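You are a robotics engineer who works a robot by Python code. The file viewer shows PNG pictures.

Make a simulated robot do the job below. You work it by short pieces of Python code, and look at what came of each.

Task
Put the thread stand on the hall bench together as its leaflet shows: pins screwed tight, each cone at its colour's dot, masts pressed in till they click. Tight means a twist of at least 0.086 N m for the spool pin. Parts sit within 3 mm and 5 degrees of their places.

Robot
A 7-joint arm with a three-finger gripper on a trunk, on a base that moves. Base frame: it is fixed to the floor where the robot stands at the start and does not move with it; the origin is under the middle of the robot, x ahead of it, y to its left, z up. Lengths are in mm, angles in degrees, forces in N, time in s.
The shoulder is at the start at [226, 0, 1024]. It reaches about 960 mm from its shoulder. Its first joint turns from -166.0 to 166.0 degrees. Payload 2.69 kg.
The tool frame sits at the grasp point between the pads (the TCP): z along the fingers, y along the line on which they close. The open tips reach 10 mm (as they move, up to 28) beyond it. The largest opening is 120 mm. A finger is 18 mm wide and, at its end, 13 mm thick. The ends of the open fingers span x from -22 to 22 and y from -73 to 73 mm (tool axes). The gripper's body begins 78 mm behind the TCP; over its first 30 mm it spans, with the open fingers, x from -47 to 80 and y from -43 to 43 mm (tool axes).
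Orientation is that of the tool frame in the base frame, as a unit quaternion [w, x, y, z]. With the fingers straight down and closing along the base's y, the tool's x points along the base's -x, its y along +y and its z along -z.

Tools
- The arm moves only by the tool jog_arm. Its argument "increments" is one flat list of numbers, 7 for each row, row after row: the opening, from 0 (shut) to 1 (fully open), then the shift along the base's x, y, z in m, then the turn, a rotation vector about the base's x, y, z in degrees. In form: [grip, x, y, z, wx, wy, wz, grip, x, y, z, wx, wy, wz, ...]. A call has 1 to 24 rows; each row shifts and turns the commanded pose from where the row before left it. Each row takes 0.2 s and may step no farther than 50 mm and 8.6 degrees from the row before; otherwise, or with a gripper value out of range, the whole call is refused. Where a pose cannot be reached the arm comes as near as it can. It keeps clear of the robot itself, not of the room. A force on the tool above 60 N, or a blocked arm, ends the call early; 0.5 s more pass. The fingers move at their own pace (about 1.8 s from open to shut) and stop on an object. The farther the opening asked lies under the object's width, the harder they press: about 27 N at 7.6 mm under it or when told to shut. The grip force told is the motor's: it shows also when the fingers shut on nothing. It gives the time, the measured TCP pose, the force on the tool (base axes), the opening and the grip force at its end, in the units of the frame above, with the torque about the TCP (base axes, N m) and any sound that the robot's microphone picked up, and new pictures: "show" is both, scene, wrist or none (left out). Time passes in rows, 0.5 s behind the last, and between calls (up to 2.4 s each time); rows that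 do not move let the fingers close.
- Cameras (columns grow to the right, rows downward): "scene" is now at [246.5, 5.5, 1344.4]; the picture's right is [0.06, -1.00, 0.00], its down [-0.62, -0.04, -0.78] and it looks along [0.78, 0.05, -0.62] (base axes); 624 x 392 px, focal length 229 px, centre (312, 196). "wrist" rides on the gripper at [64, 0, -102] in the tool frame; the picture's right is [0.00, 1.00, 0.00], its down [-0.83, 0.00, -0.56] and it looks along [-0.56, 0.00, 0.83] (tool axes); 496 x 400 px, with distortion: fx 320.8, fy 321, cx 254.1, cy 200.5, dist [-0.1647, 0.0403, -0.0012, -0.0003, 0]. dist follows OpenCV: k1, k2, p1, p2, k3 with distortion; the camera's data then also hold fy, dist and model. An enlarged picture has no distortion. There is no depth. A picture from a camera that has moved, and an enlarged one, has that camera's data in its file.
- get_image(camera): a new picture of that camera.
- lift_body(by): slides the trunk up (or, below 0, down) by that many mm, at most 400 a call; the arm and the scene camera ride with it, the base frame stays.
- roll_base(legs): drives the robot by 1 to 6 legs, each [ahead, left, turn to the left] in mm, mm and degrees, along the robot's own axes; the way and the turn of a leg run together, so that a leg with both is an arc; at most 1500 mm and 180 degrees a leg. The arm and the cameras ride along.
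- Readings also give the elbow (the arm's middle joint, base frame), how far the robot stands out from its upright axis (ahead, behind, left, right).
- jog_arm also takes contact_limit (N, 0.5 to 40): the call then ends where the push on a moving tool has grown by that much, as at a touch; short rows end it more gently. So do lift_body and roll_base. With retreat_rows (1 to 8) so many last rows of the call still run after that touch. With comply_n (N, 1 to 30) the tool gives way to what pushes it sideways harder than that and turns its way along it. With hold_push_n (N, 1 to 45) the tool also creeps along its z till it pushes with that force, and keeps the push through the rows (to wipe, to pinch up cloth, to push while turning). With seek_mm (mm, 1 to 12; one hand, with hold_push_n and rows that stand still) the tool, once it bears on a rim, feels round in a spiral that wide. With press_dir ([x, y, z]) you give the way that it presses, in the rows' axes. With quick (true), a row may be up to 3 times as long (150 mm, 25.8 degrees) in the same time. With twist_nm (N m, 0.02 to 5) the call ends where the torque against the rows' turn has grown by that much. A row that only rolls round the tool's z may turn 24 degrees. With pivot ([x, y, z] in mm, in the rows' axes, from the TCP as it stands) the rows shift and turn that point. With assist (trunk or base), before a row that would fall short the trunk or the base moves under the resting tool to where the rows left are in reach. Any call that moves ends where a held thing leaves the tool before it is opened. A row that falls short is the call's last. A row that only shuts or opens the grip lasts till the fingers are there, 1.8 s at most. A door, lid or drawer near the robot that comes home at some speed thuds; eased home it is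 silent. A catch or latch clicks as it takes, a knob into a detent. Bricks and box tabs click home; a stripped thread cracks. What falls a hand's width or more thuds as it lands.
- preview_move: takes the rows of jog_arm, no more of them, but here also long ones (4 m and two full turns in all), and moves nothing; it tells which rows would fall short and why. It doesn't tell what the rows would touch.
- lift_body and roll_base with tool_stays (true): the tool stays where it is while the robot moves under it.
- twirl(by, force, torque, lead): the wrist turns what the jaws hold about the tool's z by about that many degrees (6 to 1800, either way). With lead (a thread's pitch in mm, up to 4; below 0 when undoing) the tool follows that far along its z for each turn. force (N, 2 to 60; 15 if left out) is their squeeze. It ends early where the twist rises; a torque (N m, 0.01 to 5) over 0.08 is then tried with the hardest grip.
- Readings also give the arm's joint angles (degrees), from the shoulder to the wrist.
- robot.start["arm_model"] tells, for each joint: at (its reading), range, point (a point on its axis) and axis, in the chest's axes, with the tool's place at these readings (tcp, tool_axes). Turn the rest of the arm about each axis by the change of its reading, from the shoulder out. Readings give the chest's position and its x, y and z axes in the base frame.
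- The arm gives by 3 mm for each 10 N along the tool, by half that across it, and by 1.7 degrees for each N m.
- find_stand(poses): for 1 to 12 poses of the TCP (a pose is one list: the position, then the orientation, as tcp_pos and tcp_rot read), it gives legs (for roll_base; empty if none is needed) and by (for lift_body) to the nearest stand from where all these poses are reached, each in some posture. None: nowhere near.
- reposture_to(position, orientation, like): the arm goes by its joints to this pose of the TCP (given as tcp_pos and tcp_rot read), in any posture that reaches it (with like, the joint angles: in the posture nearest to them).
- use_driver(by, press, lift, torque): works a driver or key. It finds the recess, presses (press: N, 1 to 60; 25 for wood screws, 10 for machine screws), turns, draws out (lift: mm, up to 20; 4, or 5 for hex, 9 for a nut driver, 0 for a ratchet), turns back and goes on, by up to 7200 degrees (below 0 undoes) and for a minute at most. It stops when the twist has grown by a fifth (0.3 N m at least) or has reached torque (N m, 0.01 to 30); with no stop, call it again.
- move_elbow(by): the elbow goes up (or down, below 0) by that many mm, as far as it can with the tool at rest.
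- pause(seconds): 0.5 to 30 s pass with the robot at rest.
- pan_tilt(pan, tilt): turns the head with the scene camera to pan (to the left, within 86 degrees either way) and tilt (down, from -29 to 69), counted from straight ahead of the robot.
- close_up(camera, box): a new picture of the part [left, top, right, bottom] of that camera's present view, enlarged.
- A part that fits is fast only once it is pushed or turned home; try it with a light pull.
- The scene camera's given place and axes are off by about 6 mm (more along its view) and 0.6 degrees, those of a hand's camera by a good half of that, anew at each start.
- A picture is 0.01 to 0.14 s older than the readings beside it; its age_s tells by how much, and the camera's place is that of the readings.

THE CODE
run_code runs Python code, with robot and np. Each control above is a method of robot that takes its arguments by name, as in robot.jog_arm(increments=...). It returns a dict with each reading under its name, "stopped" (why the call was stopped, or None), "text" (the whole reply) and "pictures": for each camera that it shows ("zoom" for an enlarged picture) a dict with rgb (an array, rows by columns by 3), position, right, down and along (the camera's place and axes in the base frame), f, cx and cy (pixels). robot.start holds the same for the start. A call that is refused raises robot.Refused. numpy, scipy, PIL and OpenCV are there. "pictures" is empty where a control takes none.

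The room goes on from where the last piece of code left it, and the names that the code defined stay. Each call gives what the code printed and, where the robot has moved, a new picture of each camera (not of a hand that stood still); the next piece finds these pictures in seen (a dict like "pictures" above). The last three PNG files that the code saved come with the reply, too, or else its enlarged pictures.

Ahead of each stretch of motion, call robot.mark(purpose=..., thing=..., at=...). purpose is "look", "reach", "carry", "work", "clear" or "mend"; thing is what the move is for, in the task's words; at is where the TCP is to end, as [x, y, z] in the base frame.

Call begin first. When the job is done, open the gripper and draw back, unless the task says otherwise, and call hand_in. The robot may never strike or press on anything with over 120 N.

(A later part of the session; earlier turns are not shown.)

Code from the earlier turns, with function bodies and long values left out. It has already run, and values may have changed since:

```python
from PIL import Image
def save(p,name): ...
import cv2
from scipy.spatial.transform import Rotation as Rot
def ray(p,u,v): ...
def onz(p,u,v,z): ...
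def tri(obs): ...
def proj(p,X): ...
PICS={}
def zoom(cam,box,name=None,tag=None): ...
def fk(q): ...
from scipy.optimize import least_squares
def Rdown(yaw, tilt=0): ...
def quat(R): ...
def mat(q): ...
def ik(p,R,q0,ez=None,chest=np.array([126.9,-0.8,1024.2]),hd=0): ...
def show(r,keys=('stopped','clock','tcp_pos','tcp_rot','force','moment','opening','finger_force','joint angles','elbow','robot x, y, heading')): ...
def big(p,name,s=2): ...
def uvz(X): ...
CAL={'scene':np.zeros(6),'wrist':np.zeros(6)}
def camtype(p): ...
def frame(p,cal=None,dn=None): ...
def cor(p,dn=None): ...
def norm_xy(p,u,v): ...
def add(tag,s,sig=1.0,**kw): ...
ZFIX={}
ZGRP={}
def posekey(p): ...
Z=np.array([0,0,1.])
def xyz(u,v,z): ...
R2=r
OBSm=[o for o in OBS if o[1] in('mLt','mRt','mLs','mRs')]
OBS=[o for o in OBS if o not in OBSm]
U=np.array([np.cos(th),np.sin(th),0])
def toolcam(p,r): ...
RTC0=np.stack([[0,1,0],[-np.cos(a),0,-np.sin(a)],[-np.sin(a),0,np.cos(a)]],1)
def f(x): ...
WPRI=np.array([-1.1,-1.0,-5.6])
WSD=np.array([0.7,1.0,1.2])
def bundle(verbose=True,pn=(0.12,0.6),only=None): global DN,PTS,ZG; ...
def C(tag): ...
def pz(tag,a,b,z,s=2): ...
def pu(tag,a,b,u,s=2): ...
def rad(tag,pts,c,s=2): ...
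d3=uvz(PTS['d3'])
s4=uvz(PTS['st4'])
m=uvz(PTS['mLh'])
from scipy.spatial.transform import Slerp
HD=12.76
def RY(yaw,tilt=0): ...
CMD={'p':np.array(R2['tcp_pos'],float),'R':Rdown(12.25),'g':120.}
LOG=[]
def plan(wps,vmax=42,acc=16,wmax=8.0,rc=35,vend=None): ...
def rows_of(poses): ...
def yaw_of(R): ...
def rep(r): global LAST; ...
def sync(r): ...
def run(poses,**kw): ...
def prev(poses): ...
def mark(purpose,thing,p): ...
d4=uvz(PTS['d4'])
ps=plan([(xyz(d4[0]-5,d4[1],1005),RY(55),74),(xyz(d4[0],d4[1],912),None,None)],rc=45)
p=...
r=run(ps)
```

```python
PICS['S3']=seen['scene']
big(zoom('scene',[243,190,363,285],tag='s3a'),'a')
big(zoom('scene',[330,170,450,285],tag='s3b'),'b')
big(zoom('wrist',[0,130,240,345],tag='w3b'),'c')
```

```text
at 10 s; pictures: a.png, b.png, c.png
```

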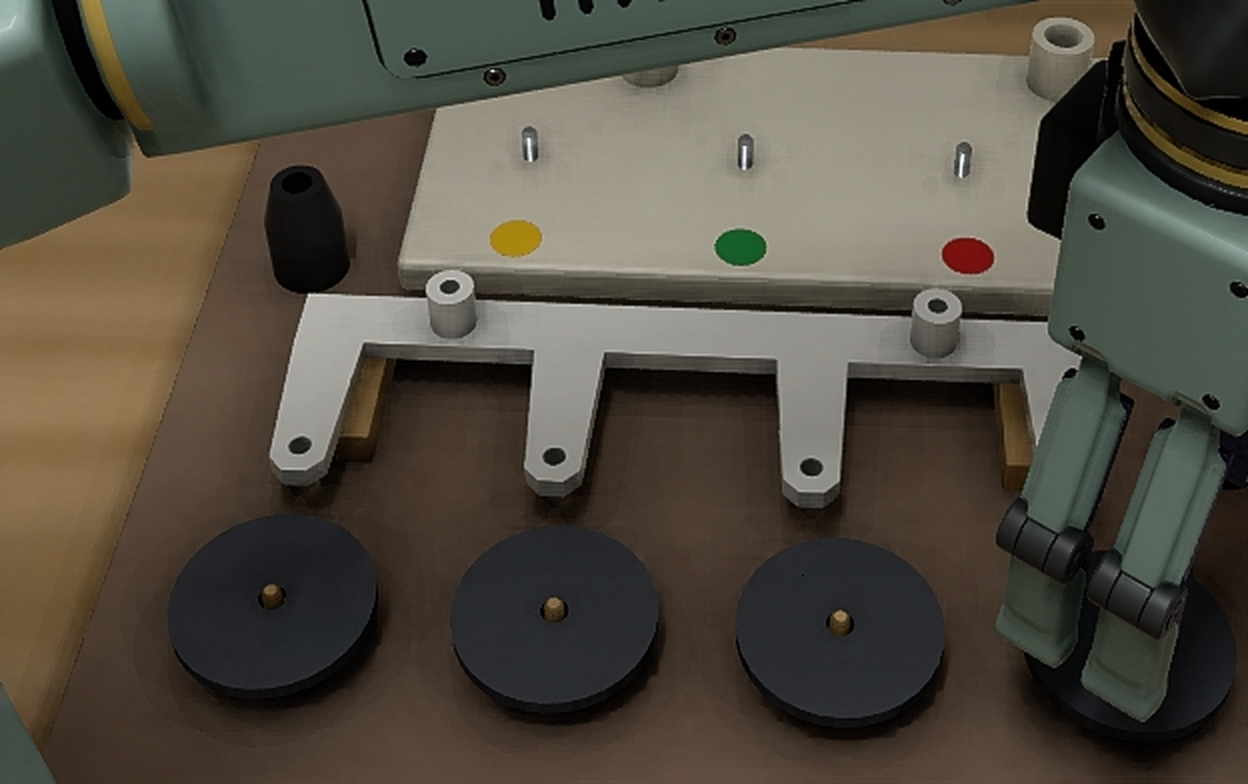

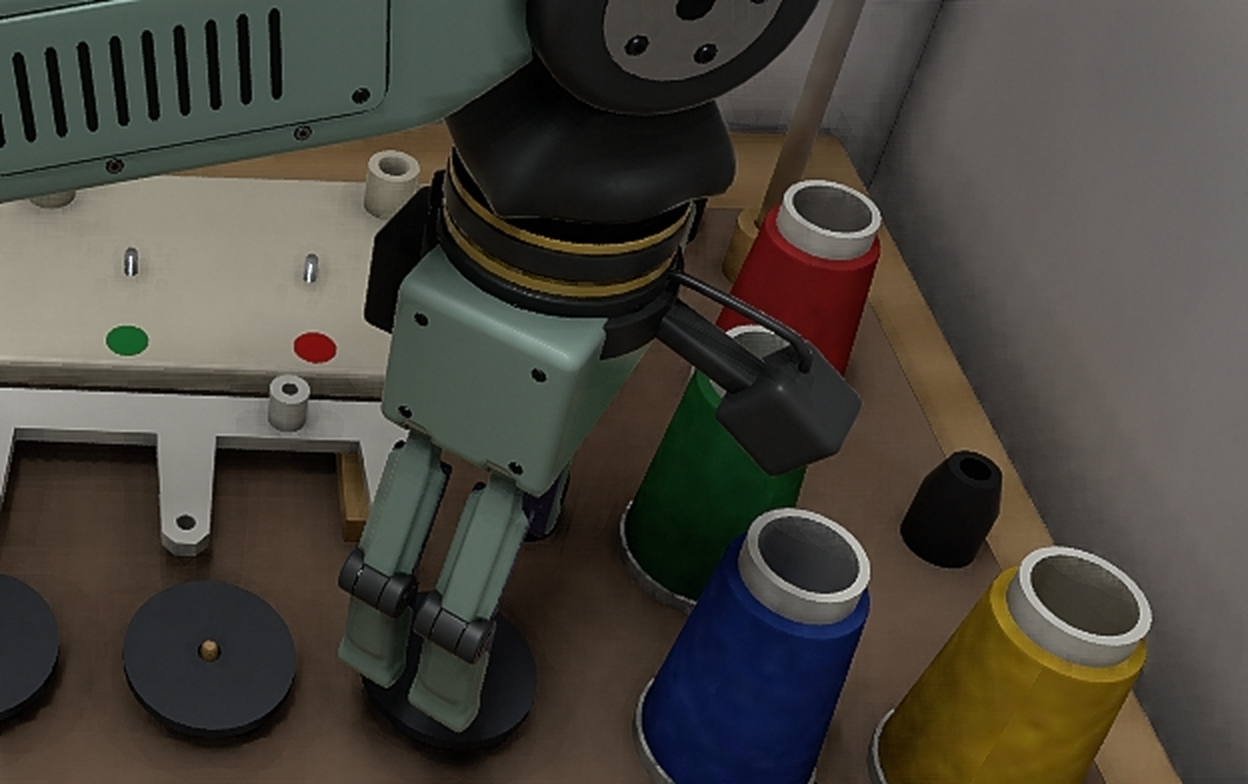

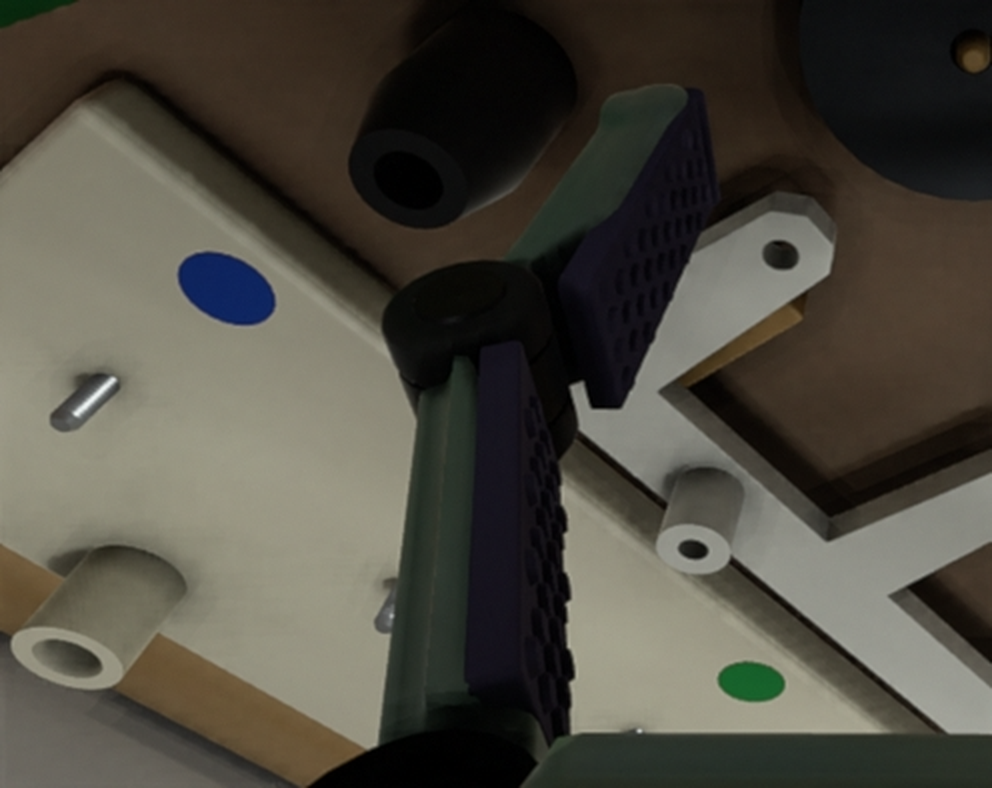

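```python
add('s3a',2,1,st1=(530,131),st2=(745.5,139),st3=(964,147),dotY=(516,238),dotG=(741,247),dotR=(968,256),bossL=(450,287),bossR=(937,306),eye1=(300,445),eye2=(554,456),eye3=(811,467),peg1=(271,590),peg2=(554,603),peg3=(841,616),d1=(273,597),d2=(554,610),d3=(840,622),hD=(297,182),sockR=(1062,36),barcL=(308,294))
add('s3b',2,1,cB=(809,552),cY=(1087,594),cR=(832,209),hC=(976,469))
add('w3a',2,1,d4=(498,199),peg4=(498,208),eye4=(270,439),eye3=(542,724),peg3=(765,570))
add('w3b',2,1,hA=(408,179),dotB=(227,288),dotG=(751,681),sockR=(68,657),bossR=(694,549),st4=(61,421))
ZGRP.update(eye1='bar',barcL='bar',peg1='peg',d1='disc',hD='hold')
bundle(only=['d1','d2','d3','d4','peg4','st1','st2','st3','st4','hA','hD','sockR'])
print(DN[posekey(PICS['W3'])])
TC=np.array([69.8,-0.1,-106.6])
def RTC(): return RTC0@Rot.from_rotvec(np.radians(CAL['wrist'][:3])).as_matrix()
def tray(p,a,b,s=2):
    p=PICS[p] if isinstance(p,str) else p
    x,y=norm_xy(p,a/s,b/s);d=RTC()@np.array([x,y,1]);return TC,d/np.linalg.norm(d)
def tpl(p,a,b,k,val,s=2):
    o,d=tray(p,a,b,s);return o+d*(val-o[k])/d[k]
for px,x in [((178,245),9),((198,376),-9),((829,144),22),((806,286),4),((796,345),-4),((776,462),-22)]:
    print(tpl('w3a',*px,0,x),tpl('w3a',*px,1,37.2*np.sign(px[0]-500)))
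def toolpose(p):
    p=PICS[p] if isinstance(p,str) else p
    R,t=frame(p,dn=DN.get(posekey(p)));Rt=R@RTC().T;return Rt,t-Rt@TC
Rt,pt=toolpose('W3');print('tool from camera',uvz(pt),yaw_of(Rt),np.degrees(Rot.from_matrix(Rt@CMD['R'].T).as_rotvec()))
print('disc in tool',Rt.T@(PTS['d4']-pt))
Rt,pt=toolpose('W2');print('tool from camera W2',uvz(pt),yaw_of(Rt))
```

```text
cal {'scene': array([ 0.059, -0.176, -0.043, -6.055,  9.784, 18.002]), 'wrist': array([-0.052,  0.132, -0.095, -0.797, -1.178, -5.957])} sd [0.111 0.126 0.116 1.406 1.364 1.39  0.113 0.109 0.123 0.64  0.895 1.133]
groups {'bar': 850.0, 'bench': 817.7, 'boss': 867.1, 'cone': 936.6, 'disc': 844.6, 'hold': 870.3, 'pc': 842.0, 'peg': 848.5, 'pin': 917.9, 'plate': 844.3, 'sh1': 29.0, 'sh2': 186.9, 'sh3': 363.4, 'sock': 867.9, 'stud': 857.2} rms 0.34777725585769975
d1       uvz [916.2 -97.3 844.6] sd [1.3 1.3 1.5]
d2       uvz [ 915.9 -182.4  844.6] sd [1.2 1.1 1.5]
d3       uvz [ 916.4 -267.5  844.6] sd [1.2 1.  1.5]
d4       uvz [ 916.  -352.2  844.6] sd [0.9 1.  1.5]
hA       uvz [ 999.1 -394.9  870.3] sd [1.2 1.1 1.6]
hD       uvz [1071.8  -73.3  870.3] sd [1.8 1.6 1.6]
peg4     uvz [ 915.8 -352.4  848.5] sd [0.9 1.  1.5]
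sockR    uvz [1175.1 -355.2  867.9] sd [2.1 1.3 1.8]
st1      uvz [1119.  -150.4  857.2] sd [1.8 1.3 1.7]
st2      uvz [1118.9 -232.3  857.2] sd [1.8 1.3 1.7]
st3      uvz [1118.7 -314.4  857.2] sd [1.5 1.2 1.7]
st4      uvz [1119.  -396.5  857.2] sd [1.6 1.2 1.7]
[ 0.038  0.016 -0.044  0.088 -0.409  0.071]
[  9.    -37.276  24.851] [  9.124 -37.2    24.582]
[ -9.    -37.333  24.885] [ -8.719 -37.2    24.416]
[22.    37.198 23.509] [21.997 37.2   23.517]
[ 4.    37.445 24.436] [ 4.429 37.2   23.582]
[-4.    37.325 24.239] [-3.754 37.2   23.802]
[-22.     37.311  24.753] [-21.728  37.2    24.364]
tool from camera [ 914.949 -354.173  910.579] 55.37855395697394 [-0.134 -0.242  0.379]
disc in tool [-2.209  0.58  65.926]
tool from camera W2 [ 735.287 -511.939 1040.778] -0.3139848122465132
at 10 s; pictures: none, as the robot has not moved
```

```python
def tipz(o): return 28-(57-np.sqrt(57**2-(o/2-18)**2))
def grip(g,**kw): return [(CMD['p'].copy(),CMD['R'].copy(),g)]
def with_grip(ps,g): return ps+[(ps[-1][0],ps[-1][1],g)]
Rt,pt=toolpose('W3')
tgt=PTS['d4']+Z*(-5+tipz(62))
goal=CMD['p']+tgt-pt;print(uvz(tgt),uvz(goal))
mark('reach','disc',tgt)
ps=plan([(np.r_[goal[:2],goal[2]+25],None,72),(goal,None,70)],acc=12)
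r=run(with_grip(ps,58))
PICS['W4']=robot.get_image(camera='wrist')['pictures']['wrist']
big(zoom('wrist',[140,90,372,277],tag='w4a'),'a')
big(zoom('scene',[325,235,405,290],tag='s4a'),'b')
```

```text
[ 915.965 -352.238  866.147] [ 916.648 -351.617  867.568]
t 12.0 stop: None | uvz [ 915.6 -351.2  866.4] cmd [ 916.6 -351.6  867.6] yaw 55.0 dR [-0.4 -0.3 -0. ] | F [ 0.2 -0.1  0.2] M [-0.004 -0.02  -0.02 ] open 61.4 ff 7.7 
   q [-50.5, 97.4, 80.7, 127.3, 78.5, 92.6, 46.8] elbow [ 807.   -3. 1077.]
   >> joints allow a turn about the tool's z of: [120.0, -220.0]
at 12 s; pictures: scene, wrist, a.png, b.png
```

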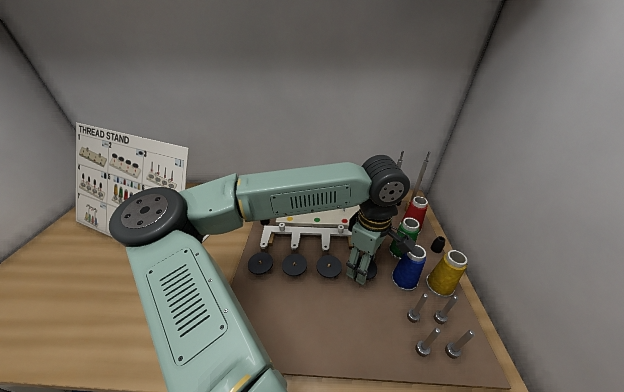

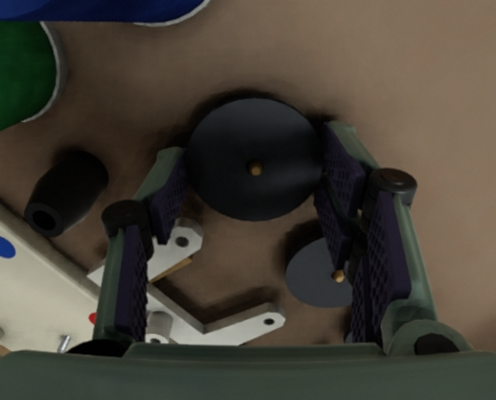

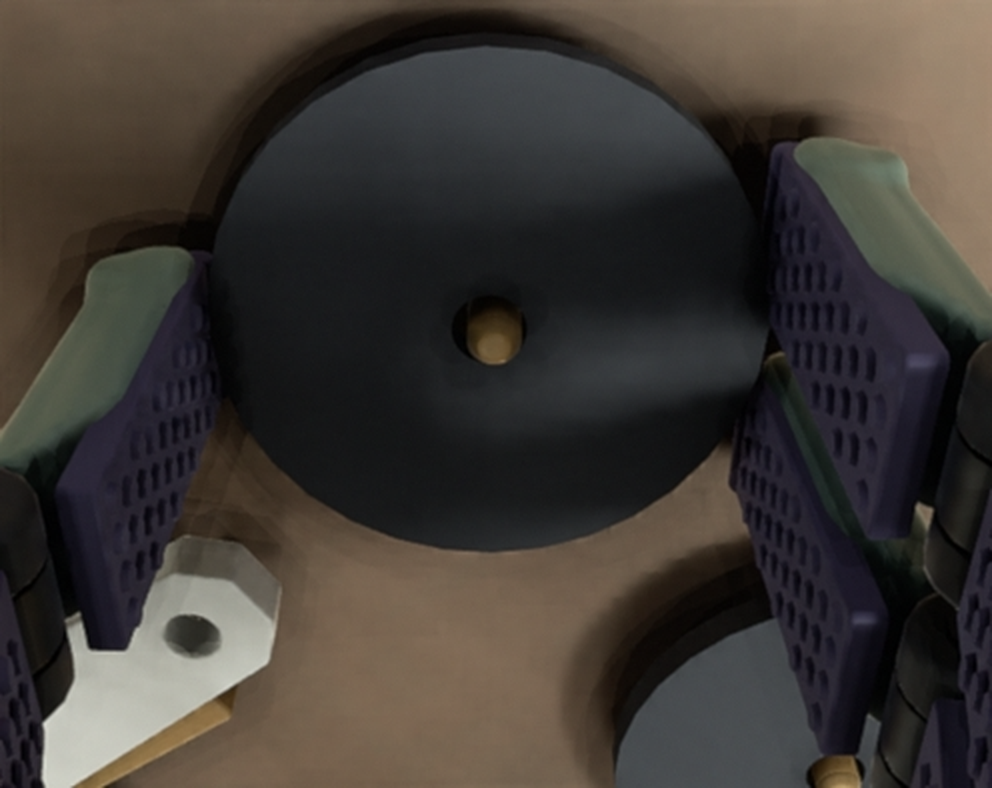

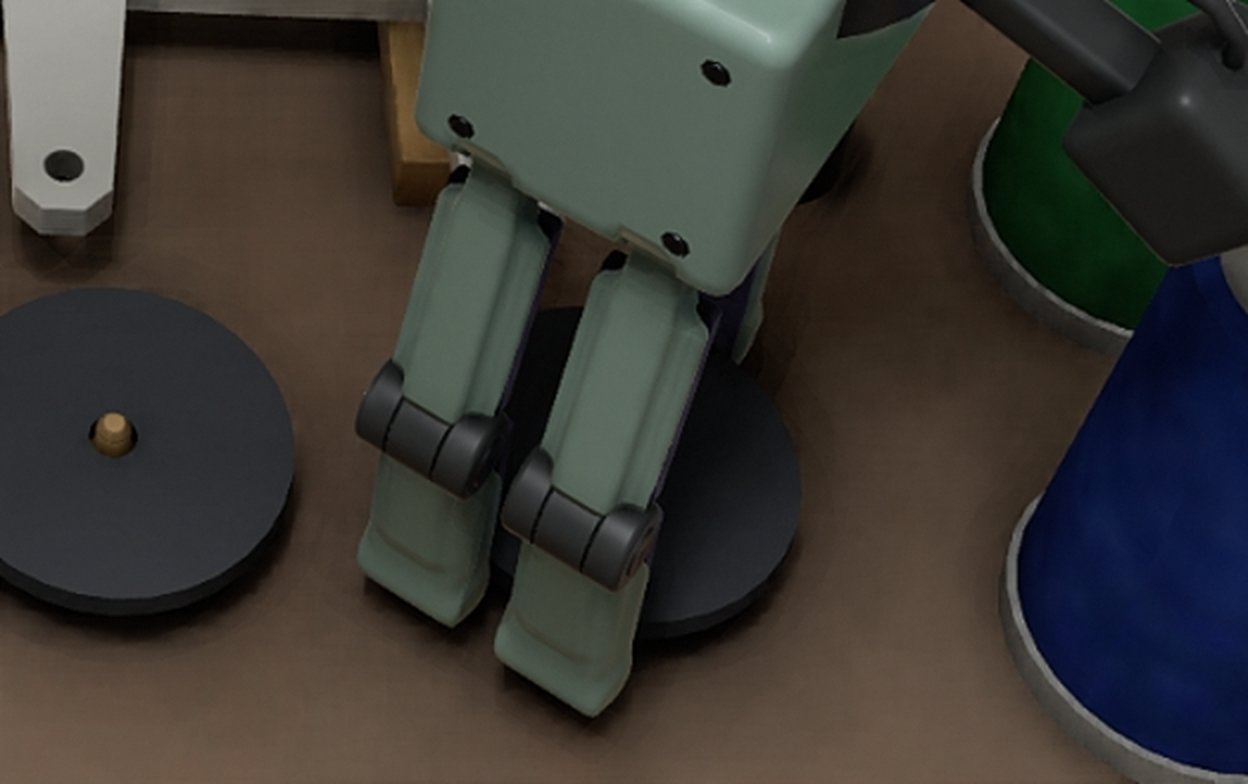

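```python
from scipy.ndimage import map_coordinates,gaussian_filter
def toolpic(p):
    p=PICS[p] if isinstance(p,str) else p
    q=dict(p);R=RTC();q.update(position=TC.copy(),right=R[:,0],down=R[:,1],along=R[:,2]);return q
def circle(c,r,a,n=(0,0,1)):
    n=np.array(n,float);n/=np.linalg.norm(n);e1=np.array([1,0,0.])-n*n[0];e1/=np.linalg.norm(e1);e2=np.cross(n,e1)
    a=np.radians(a);return np.array(c)+np.multiply.outer(np.cos(a)*r,e1)+np.multiply.outer(np.sin(a)*r,e2)
def fitc(q,c0,r,angs=None,w=1.5,free='xyz',pol=0,draw=None,it=3,sig=1.0,n=(0,0,1)):
    """edge-fit a circle in camera q (any frame). w: search half-width mm."""
    im=gaussian_filter(np.asarray(q['rgb'],float),(sig,sig,0));im=np.sqrt(im+4)
    angs=np.arange(0,360,5.) if angs is None else np.array(angs,float);c=np.array(c0,float)
    for k in range(it):
        ds=np.linspace(-w,w,61);E=[];Wt=[]
        for a in angs:
            px=proj(q,np.array([circle(c,r+d,a,n) for d in ds]))
            if px.min()<2 or px[:,0].max()>im.shape[1]-2 or px[:,1].max()>im.shape[0]-2: continue
            v=np.stack([map_coordinates(im[...,j],[px[:,1]-.5,px[:,0]-.5],order=1) for j in range(3)],1)
            gv=np.gradient(v,axis=0);g=np.linalg.norm(gv,axis=1) if pol==0 else pol*gv.sum(1)
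            g=gaussian_filter(g,1.5);i=int(np.argmax(g))
            if i in(0,60) or g[i]<=0: continue
            den=g[i-1]-2*g[i]+g[i+1];t=i+(0.5*(g[i-1]-g[i+1])/den if den else 0)
            E.append([np.interp(t,np.arange(61),px[:,j]) for j in range(2)])
        E=np.array(E);rs=[ray(q,*e) for e in E];O=rs[0][0];D=np.array([d for o,d in rs]);nn=np.array(n,float)/np.linalg.norm(n)
        def res(x):
            cc=c.copy();rr=r
            for ch,val in zip(free,x):
                if ch=='r': rr=val
                else: cc['xyz'.index(ch)]=val
            P=O+D*(((cc-O)@nn)/(D@nn))[:,None];return np.linalg.norm(P-cc,axis=1)-rr
        s=least_squares(res,[r if ch=='r' else c['xyz'.index(ch)] for ch in free],loss='cauchy',f_scale=0.1)
        for ch,val in zip(free,s.x):
            if ch=='r': r=val
            else: c['xyz'.index(ch)]=val
        w=max(w*0.6,0.6)
    if draw is not None:
        for e in E: cv2.circle(draw,(int(e[0]*2),int(e[1]*2)),2,(255,0,0),-1)
        cv2.polylines(draw,[(proj(q,circle(c,r,np.arange(0,360,4.),n))*2).astype(np.int32)],True,(0,255,0),1)
    return c,r,float(np.median(np.abs(s.fun))),len(E)
def canvas(p,gam=1):
    p=PICS[p] if isinstance(p,str) else p
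    im=(255*(np.asarray(p['rgb'])/255.)**gam).astype(np.uint8)
    return cv2.resize(im,None,fx=2,fy=2,interpolation=cv2.INTER_CUBIC)
def wr(im,n): Image.fromarray(im).save(n+'.png')
q=toolpic('w4a');print(tpl('w4a',489,328,2,21.4))
im=canvas('w4a',0.6)
print(fitc(q,tpl('w4a',489,328,2,21.4),31,np.r_[-50:50:3,110:250:3],w=0.8,draw=im))
wr(im,'b')
s4=uvz(PTS['st4']);c=uvz(CMD['p'])
ps=plan([(xyz(c[0],c[1],925),None,None),(xyz(1050,-358,925),RY(8),None),(xyz(s4[0]+1,s4[1]+0.5,900),RY(4),None)],rc=[25,35])
for p,R,g in ps: print(uvz(p).round(0),round(yaw_of(R)),round(g))
prev(ps)
```

```text
[ 2.722  0.427 21.4  ]
(array([ 2.27 ,  0.368, 21.98 ]), 31, 0.052437668720354935, 76)
[ 917. -352.  877.] 55 58
[ 917. -352.  901.] 55 58
[ 925. -352.  924.] 52 58
[ 946. -353.  925.] 45 58
[ 968. -354.  925.] 37 58
[ 990. -355.  925.] 29 58
[1012. -356.  925.] 21 58
[1035. -357.  925.] 13 58
[1061. -365.  920.] 7 58
[1092. -381.  910.] 6 58
[1112. -392.  903.] 4 58
[1120. -396.  900.] 4 58
preview: 12 rows; every row is in reach
at 12 s; pictures: scene, wrist, b.png
```

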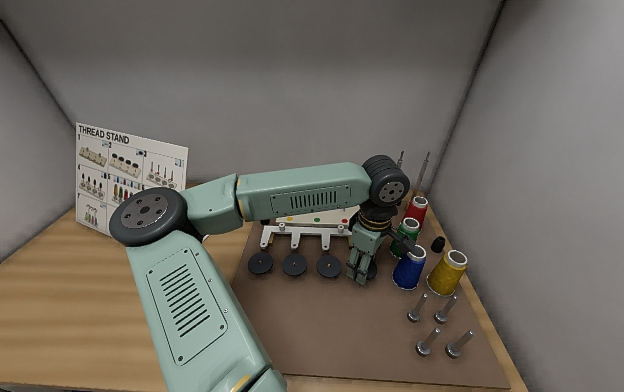

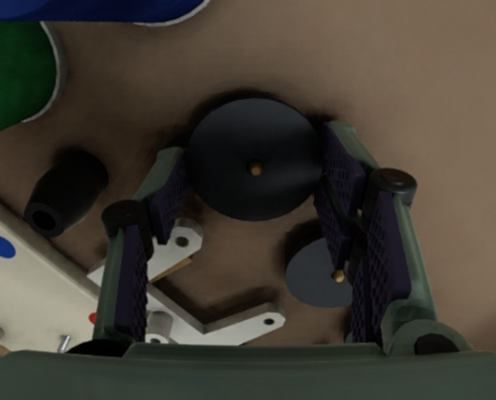

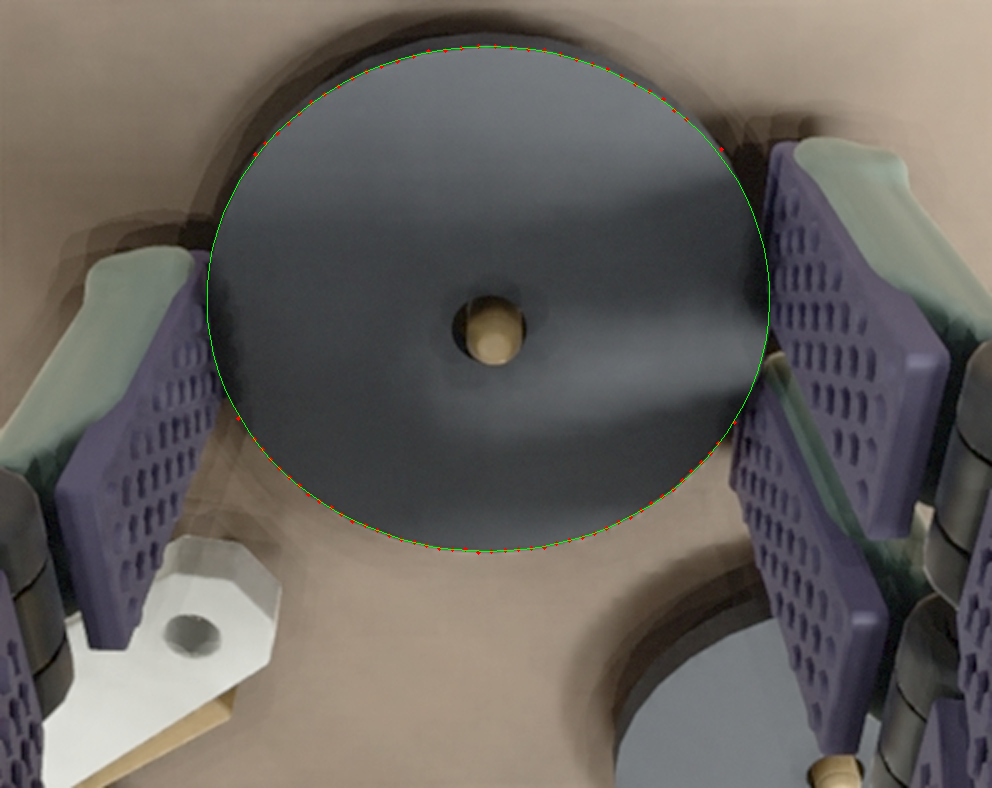

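```python
held=np.array([2.27,0.37,27.0])   # hole centre, underside, tool frame
Rg=RY(4);tgt=PTS['st4']+Z*7-Rg@held
g=tgt+xyz(0.8,0,1.2);gu=uvz(g)
mark('carry','disc',tgt)
ps=plan([(xyz(c[0],c[1],925),None,None),(xyz(1050,-358,925),RY(8),None),(xyz(gu[0],gu[1],920),Rg,None),(g,None,None)],rc=[25,35,15],acc=12)
r=run(ps)
PICS['W5']=robot.get_image(camera='wrist')['pictures']['wrist']
big(zoom('wrist',[130,20,378,220],tag='w5a'),'a')
big(zoom('wrist',[250,30,496,330],tag='w5b'),'b')
big(zoom('scene',[335,140,455,235],tag='s5a'),'c')
```

```text
t 15.2 stop: None | uvz [1120.  -397.3  891.7] cmd [1122.  -396.7  892.4] yaw 3.8 dR [ 0.2  0.  -0.2] | F [-0.8 -0.6 -0.6] M [ 0.005 -0.022  0.01 ] open 61.4 ff 7.9 
   q [-27.3, 97.9, 83.9, 80.6, 83.3, 97.4, 121.6] elbow [ 886. -126. 1078.]
   >> joints allow a turn about the tool's z of: [50.0, -300.0]
at 15 s; pictures: scene, wrist, a.png, b.png, c.png
```

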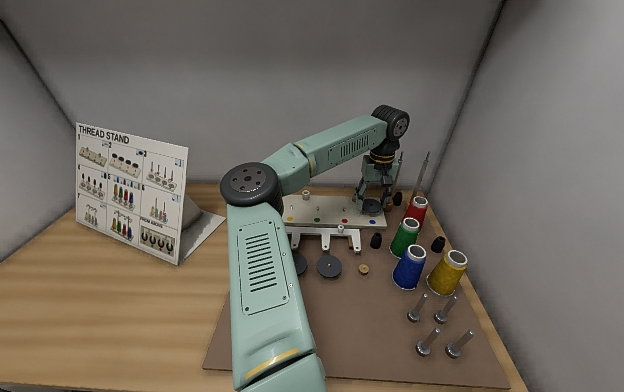

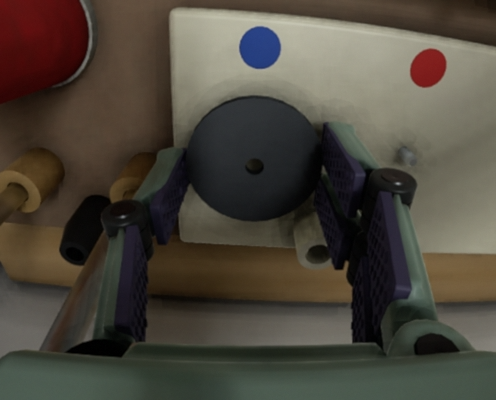

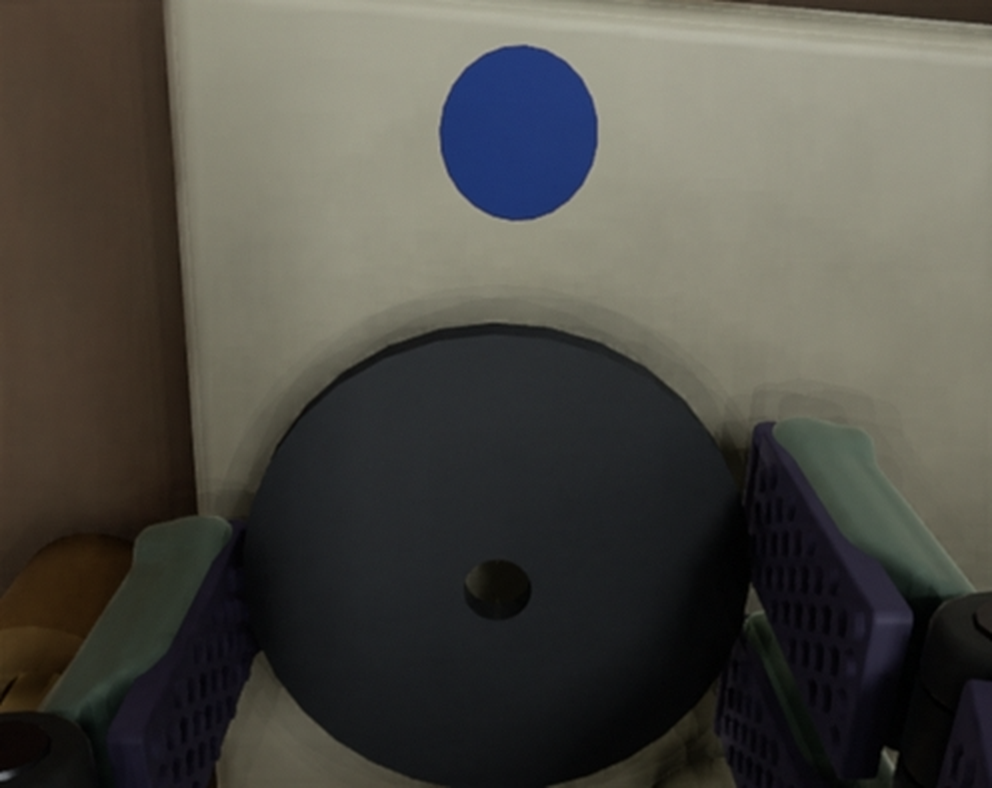

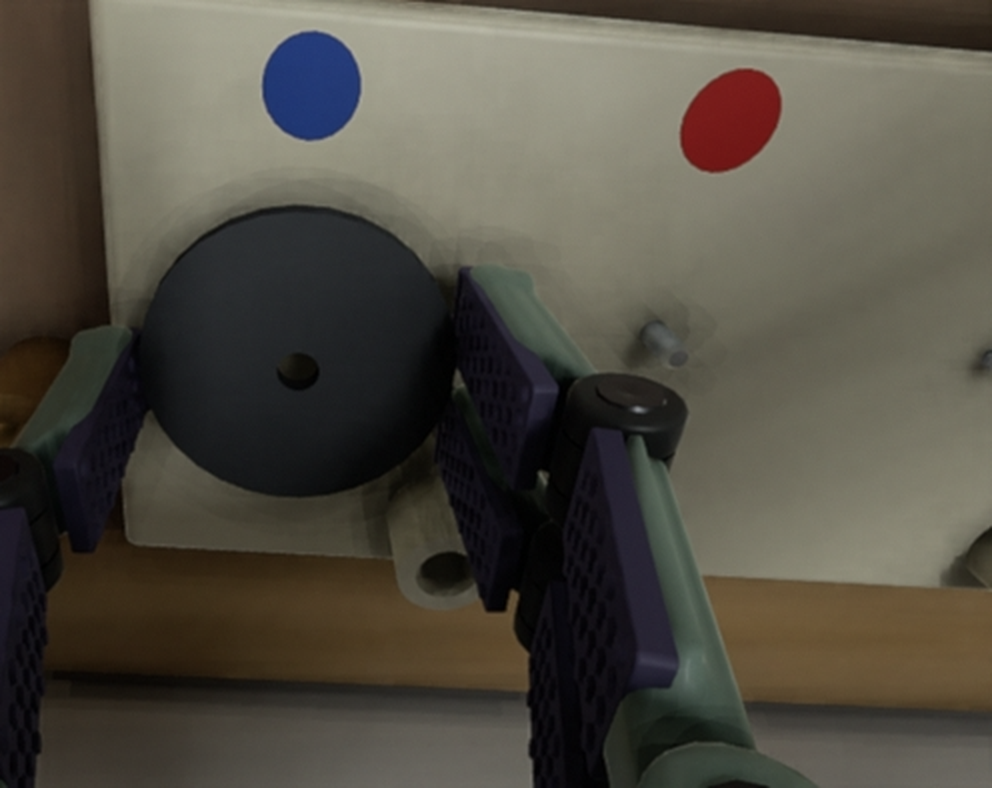

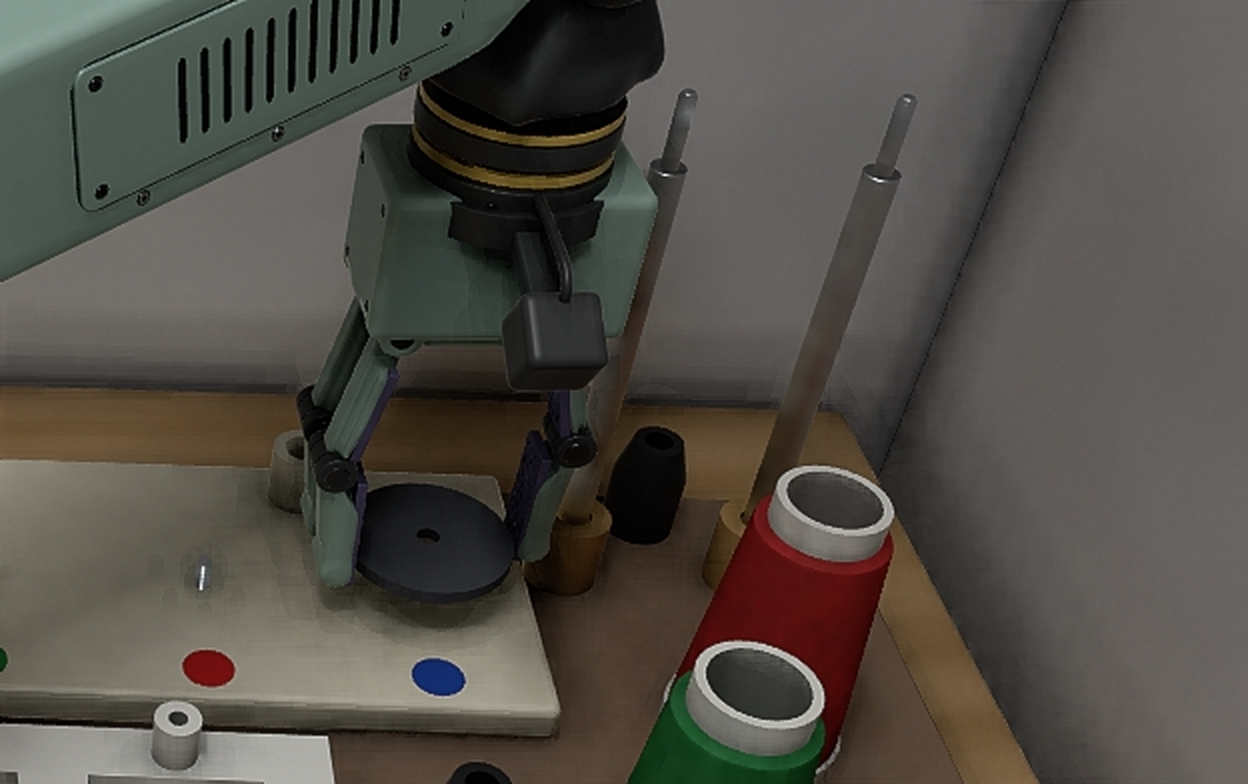

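```python
def cobs(tag,name,r,c0=None,angs=None,w=2.5,sig=0.7,draw=None,pol=0,free='xyr',keep=True):
    global OBS
    q=C(tag);c,rr,e,n=fitc(q,PTS[name] if c0 is None else c0,r,angs,w=w,free=free,draw=draw,pol=pol,it=4)
    px=proj(q,c);print('  ',tag,name,uvz(c).round(2),'r %.2f err %.2f n %d'%(rr,e,n))
    if keep:
        OBS=[o for o in OBS if not(o[0]==tag and o[1]==name)];OBS.append((tag,name,px[0],px[1],sig))
    return c
im=canvas('w5b')
cobs('w5b','dotB',9,draw=im);cobs('w5b','dotR',9,draw=im);cobs('w5a','dotB',9)
cobs('w5b','sockR',6.5,angs=np.arange(-60,200,6),draw=im)
add('w5b',2,1,st3=(678,358))
cobs('w3b','dotB',9);cobs('w3b','dotG',9);cobs('w3b','sockR',6.5);cobs('s3a','dotY',9);cobs('s3a','dotG',9);cobs('s3a','dotR',9);cobs('s2a','dotR',9);cobs('s2a','dotB',9);cobs('w2c','dotB',9);cobs('w2c','dotR',9)
add('s5a',2,1,mLt=(688,92),mRt=(907,98),mLs=(669,168),mRs=(882,174),hB=(658,438),dotB=(438,677),dotR=(209,668),cR=(834,504))
OBS+=OBSm
bundle(only=['st1','st2','st3','st4','dotB','dotR','dotG','dotY','sockR','mLt','mRt','mLs','mRs'])
print(DN[posekey(PICS['W5'])])
Rt,pt=toolpose('W5');print('tool',uvz(pt),yaw_of(Rt),np.degrees(Rot.from_matrix(Rt@CMD['R'].T).as_rotvec()))
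q=toolpic('w5a');im2=canvas('w5a',0.6)
h=fitc(q,[2.27,.37,22],31,np.r_[-50:50:3,110:250:3],w=1,draw=im2);print(h)
h2=fitc(q,h[0],4,w=0.8,free='xyr',draw=im2);print(h2)
print('stud in tool',Rt.T@(PTS['st4']-pt), 'hole world',uvz(pt+Rt@(h[0]+[0,0,5])))
wr(im,'a');wr(im2,'b')
```

```text
w5b dotB [1072.98 -396.79  844.34] r 9.19 err 0.04 n 72
   w5b dotR [1073.18 -315.39  844.34] r 9.17 err 0.05 n 72
   w5a dotB [1072.99 -396.8   844.34] r 9.28 err 0.02 n 72
   w5b sockR [1173.14 -356.24  867.88] r 7.13 err 0.12 n 40
   w3b dotB [1073.81 -396.15  844.34] r 9.22 err 0.06 n 72
   w3b dotG [1073.92 -231.79  844.33] r 9.09 err 0.07 n 68
   w3b sockR [1175.86 -354.92  867.88] r 7.34 err 0.16 n 57
   s3a dotY [1073.5  -150.09  844.33] r 8.78 err 0.18 n 67
   s3a dotG [1073.52 -232.21  844.33] r 9.14 err 0.11 n 68
   s3a dotR [1073.37 -314.34  844.34] r 9.05 err 0.15 n 66
   s2a dotR [1073.65 -314.33  844.34] r 9.12 err 0.10 n 70
   s2a dotB [1073.48 -396.41  844.34] r 9.20 err 0.08 n 68
   w2c dotB [1073.99 -396.27  844.34] r 9.12 err 0.07 n 71
   w2c dotR [1073.87 -314.18  844.34] r 9.03 err 0.13 n 71
cal {'scene': array([ 0.003, -0.153, -0.013, -6.149,  9.575, 18.266]), 'wrist': array([ 0.009,  0.147, -0.048, -0.764, -1.149, -5.922])} sd [0.096 0.111 0.106 1.356 1.327 1.297 0.101 0.098 0.107 0.599 0.831 1.085]
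groups {'bar': 849.5, 'bench': 817.3, 'boss': 866.5, 'cone': 936.0, 'disc': 844.2, 'hold': 869.7, 'pc': 841.6, 'peg': 848.0, 'pin': 917.5, 'plate': 843.8, 'sh1': 29.0, 'sh2': 186.6, 'sh3': 363.2, 'sock': 867.5, 'stud': 856.8} rms 0.36040295341475687
dotB     uvz [1073.1 -396.5  843.8] sd [0.9 0.8 1.4]
dotG     uvz [1073.2 -232.4  843.8] sd [1.  1.  1.4]
dotR     uvz [1073.3 -314.6  843.8] sd [0.9 0.9 1.4]
dotY     uvz [1073.3 -150.3  843.8] sd [1.2 1.  1.4]
mLs      uvz [1150.8 -458.3 1009.3] sd [5.2 1.3 2.5]
mLt      uvz [1151.6 -458.3 1036.9] sd [5.4 1.4 2.4]
mRs      uvz [1151.3 -528.6 1008.8] sd [5.8 1.8 2.7]
mRt      uvz [1150.9 -528.1 1037. ] sd [6.1 1.9 2.6]
sockR    uvz [1174.1 -355.6  867.5] sd [1.3 1.  1.6]
st1      uvz [1118.6 -150.7  856.8] sd [1.5 1.1 1.4]
st2      uvz [1118.4 -232.6  856.8] sd [1.5 1.  1.4]
st3      uvz [1117.9 -314.6  856.8] sd [1.  0.9 1.4]
st4      uvz [1118.1 -396.8  856.8] sd [1.2 0.9 1.4]
[-0.036  0.023 -0.013  0.098  0.261 -0.248]
tool [1122.697 -396.12   891.453] 4.044472291340279 [ 0.22  -0.034  0.045]
(array([ 3.884,  0.435, 20.495]), 31, 0.10545988827151831, 68)
(array([ 3.165,  0.455, 20.495]), np.float64(4.0502621372429015), 0.040095358026877026, 70)
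stud in tool [ 4.678 -0.451 34.69 ] hole world [1118.828 -395.869  865.953]
at 15 s; pictures: a.png, b.png
```

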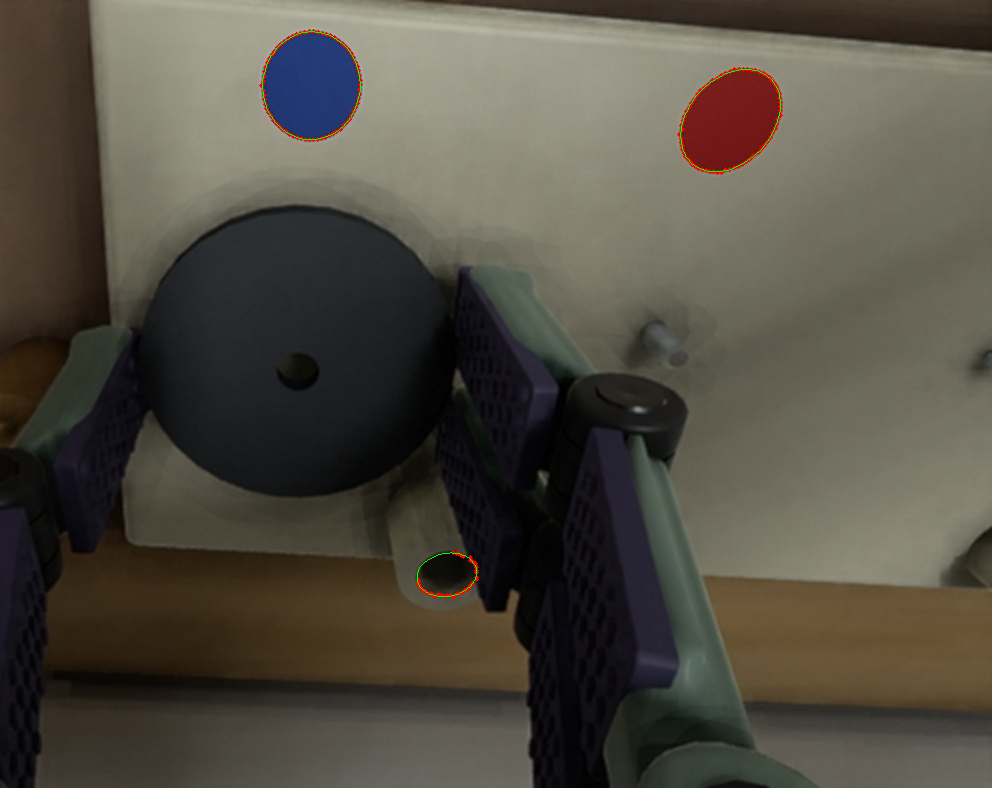

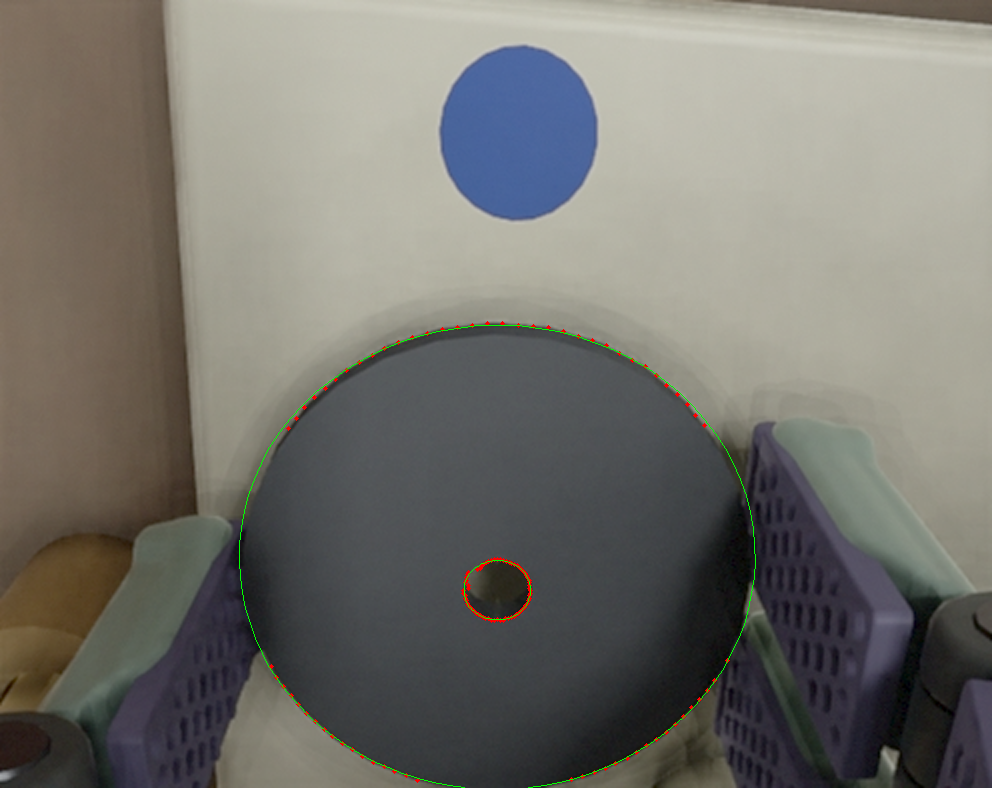

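```python
def lower(dxy,dz,first=3.5,step=4.5,**kw):
    p0=CMD['p'].copy();ps=[(p0+dxy*0.7-Z*first*0.4,CMD['R'],CMD['g']),(p0+dxy-Z*first,CMD['R'],CMD['g'])]
    n=max(1,int(np.ceil((dz-first)/step)))
    ps+=[(p0+dxy-Z*(first+(dz-first)*k/n),CMD['R'],CMD['g']) for k in range(1,n+1)]
    return ps
def sync(r,off=None):
    CMD['p']=np.array(r['tcp_pos'],float)+(OFF if off is None else off)
OFF=xyz(1.8,0.3,1.1)
e=Rt.T@(PTS['st4']-pt)-np.array([2.33,0.42,0]);dxy=Rt@np.array([e[0],e[1],0]);dxy[2]=0
mark('carry','disc',pt+dxy-Z*21)
r=run(lower(dxy,21.5),contact_limit=3)
big(zoom('wrist',[130,20,378,230],tag='w6a'),'a')
big(zoom('scene',[335,180,415,235],tag='s6a'),'b')
```

```text
t 17.1 stop: stopped in row 6: the force on the tool changed by as much as was asked; the commanded pose now lies on the row's line, as far along as the tool got | uvz [1118.6 -397.   873.9] cmd [1119.8 -397.8  870.9] yaw 3.8 dR [ 0.1 -0.1 -0.2] | F [0.4 0.5 0.4] M [-0.024 -0.015  0.01 ] open 61.4 ff 7.4 
   q [-27.8, 96.5, 85.0, 82.1, 84.3, 95.9, 120.8] elbow [ 887. -124. 1070.]
   >> joints allow a turn about the tool's z of: [50.0, -300.0] | stopped in row 6: the force on the tool changed by as much as was asked; the commanded pose now lies on the row's line, as far along as the tool got
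at 17 s; pictures: scene, wrist, a.png, b.png
```

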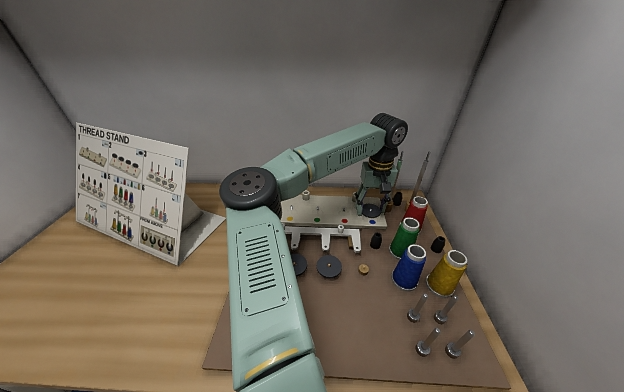

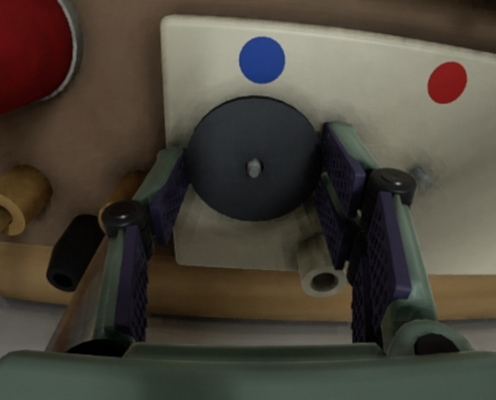

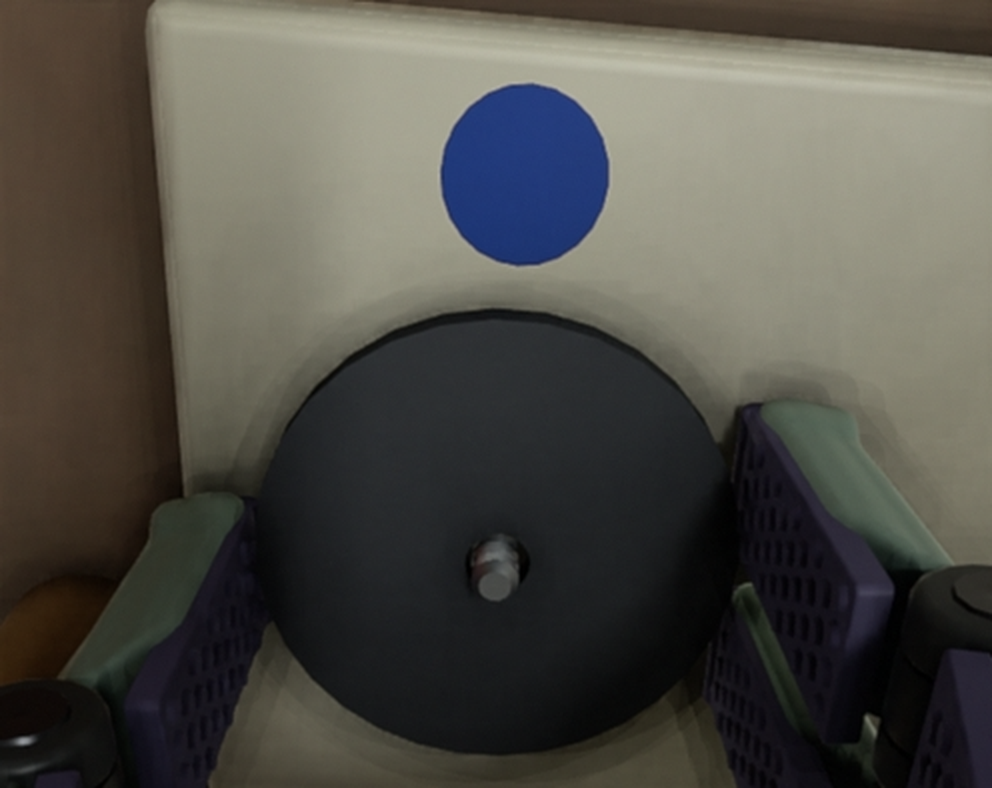

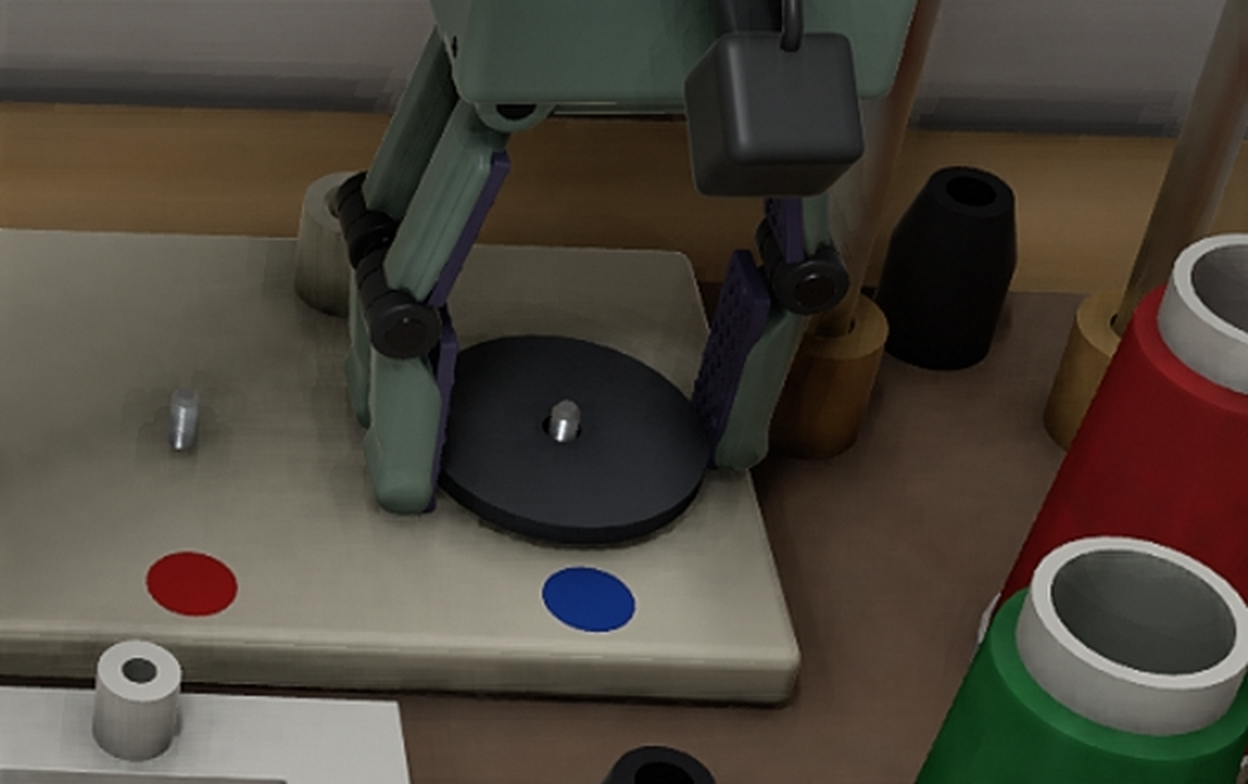

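```python
def locate(tag,feats,draw=None,pn=(0.12,1.0)):
    """refine this picture's pose from circles with known centres: feats=[(name,r,angs)]"""
    p=PICS[tag];k=posekey(p);obs=[]
    for it in range(2):
        obs=[]
        for name,r_,angs in feats:
            q=C(tag);c,rr,e,n=fitc(q,PTS[name],r_,angs,w=2.5 if it==0 else 1.0,free='xyr',it=3,draw=draw if it else None)
            obs.append((PTS[name],norm_xy(p,*proj(q,c)),rr,e))
        def f(dn):
            R,t=frame(p,dn=dn);r=[]
            for X,nx,_,_ in obs:
                c=R.T@(X-t);r+=list((c[:2]/c[2]-nx)*c[2]/0.12)
            return np.r_[r,dn[:3]/pn[0],dn[3:]/pn[1]]
        s=least_squares(f,np.zeros(6));DN[k]=s.x
    print('  locate dn',s.x.round(2),'res',(s.fun[:-6]*0.12).round(2),'r',[(round(float(o[2]),2),round(o[3],2)) for o in obs])
    Rt,pt=toolpose(tag);print('  tool',uvz(pt).round(2),'-cmd',uvz(pt-CMD['p']).round(2),'yaw %.2f'%yaw_of(Rt),np.degrees(Rot.from_matrix(Rt@CMD['R'].T).as_rotvec()).round(2));return Rt,pt
zoom('wrist',[200,10,496,250],tag='w6b')
Rt,pt=locate('w6b',[('dotB',9.2,None),('dotR',9.2,None)])
print('plate in tool z',pt[2]-ZG['plate'])
print(tpl('w6a',496,585,2,pt[2]-ZG['stud']), uvz(pt+Rt@tpl('w6a',496,585,2,pt[2]-ZG['stud'])))
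print(robot.pause(seconds=0.5)['text']) if False else None
```

```text
locate dn [-0.01  0.07 -0.08  1.02  0.14  0.37] res [ 0.02  0.07 -0.   -0.07] r [(9.31, 0.02), (9.31, 0.03)]
  tool [1120.17 -396.7   873.12] -cmd [-0.28 -0.03 -1.88] yaw 4.05 [ 0.17 -0.09  0.05]
plate in tool z 29.34081252687963
[ 2.369  0.273 16.356] [1117.825 -396.558  856.756]
at 17 s; pictures: 066_zoom.png
```

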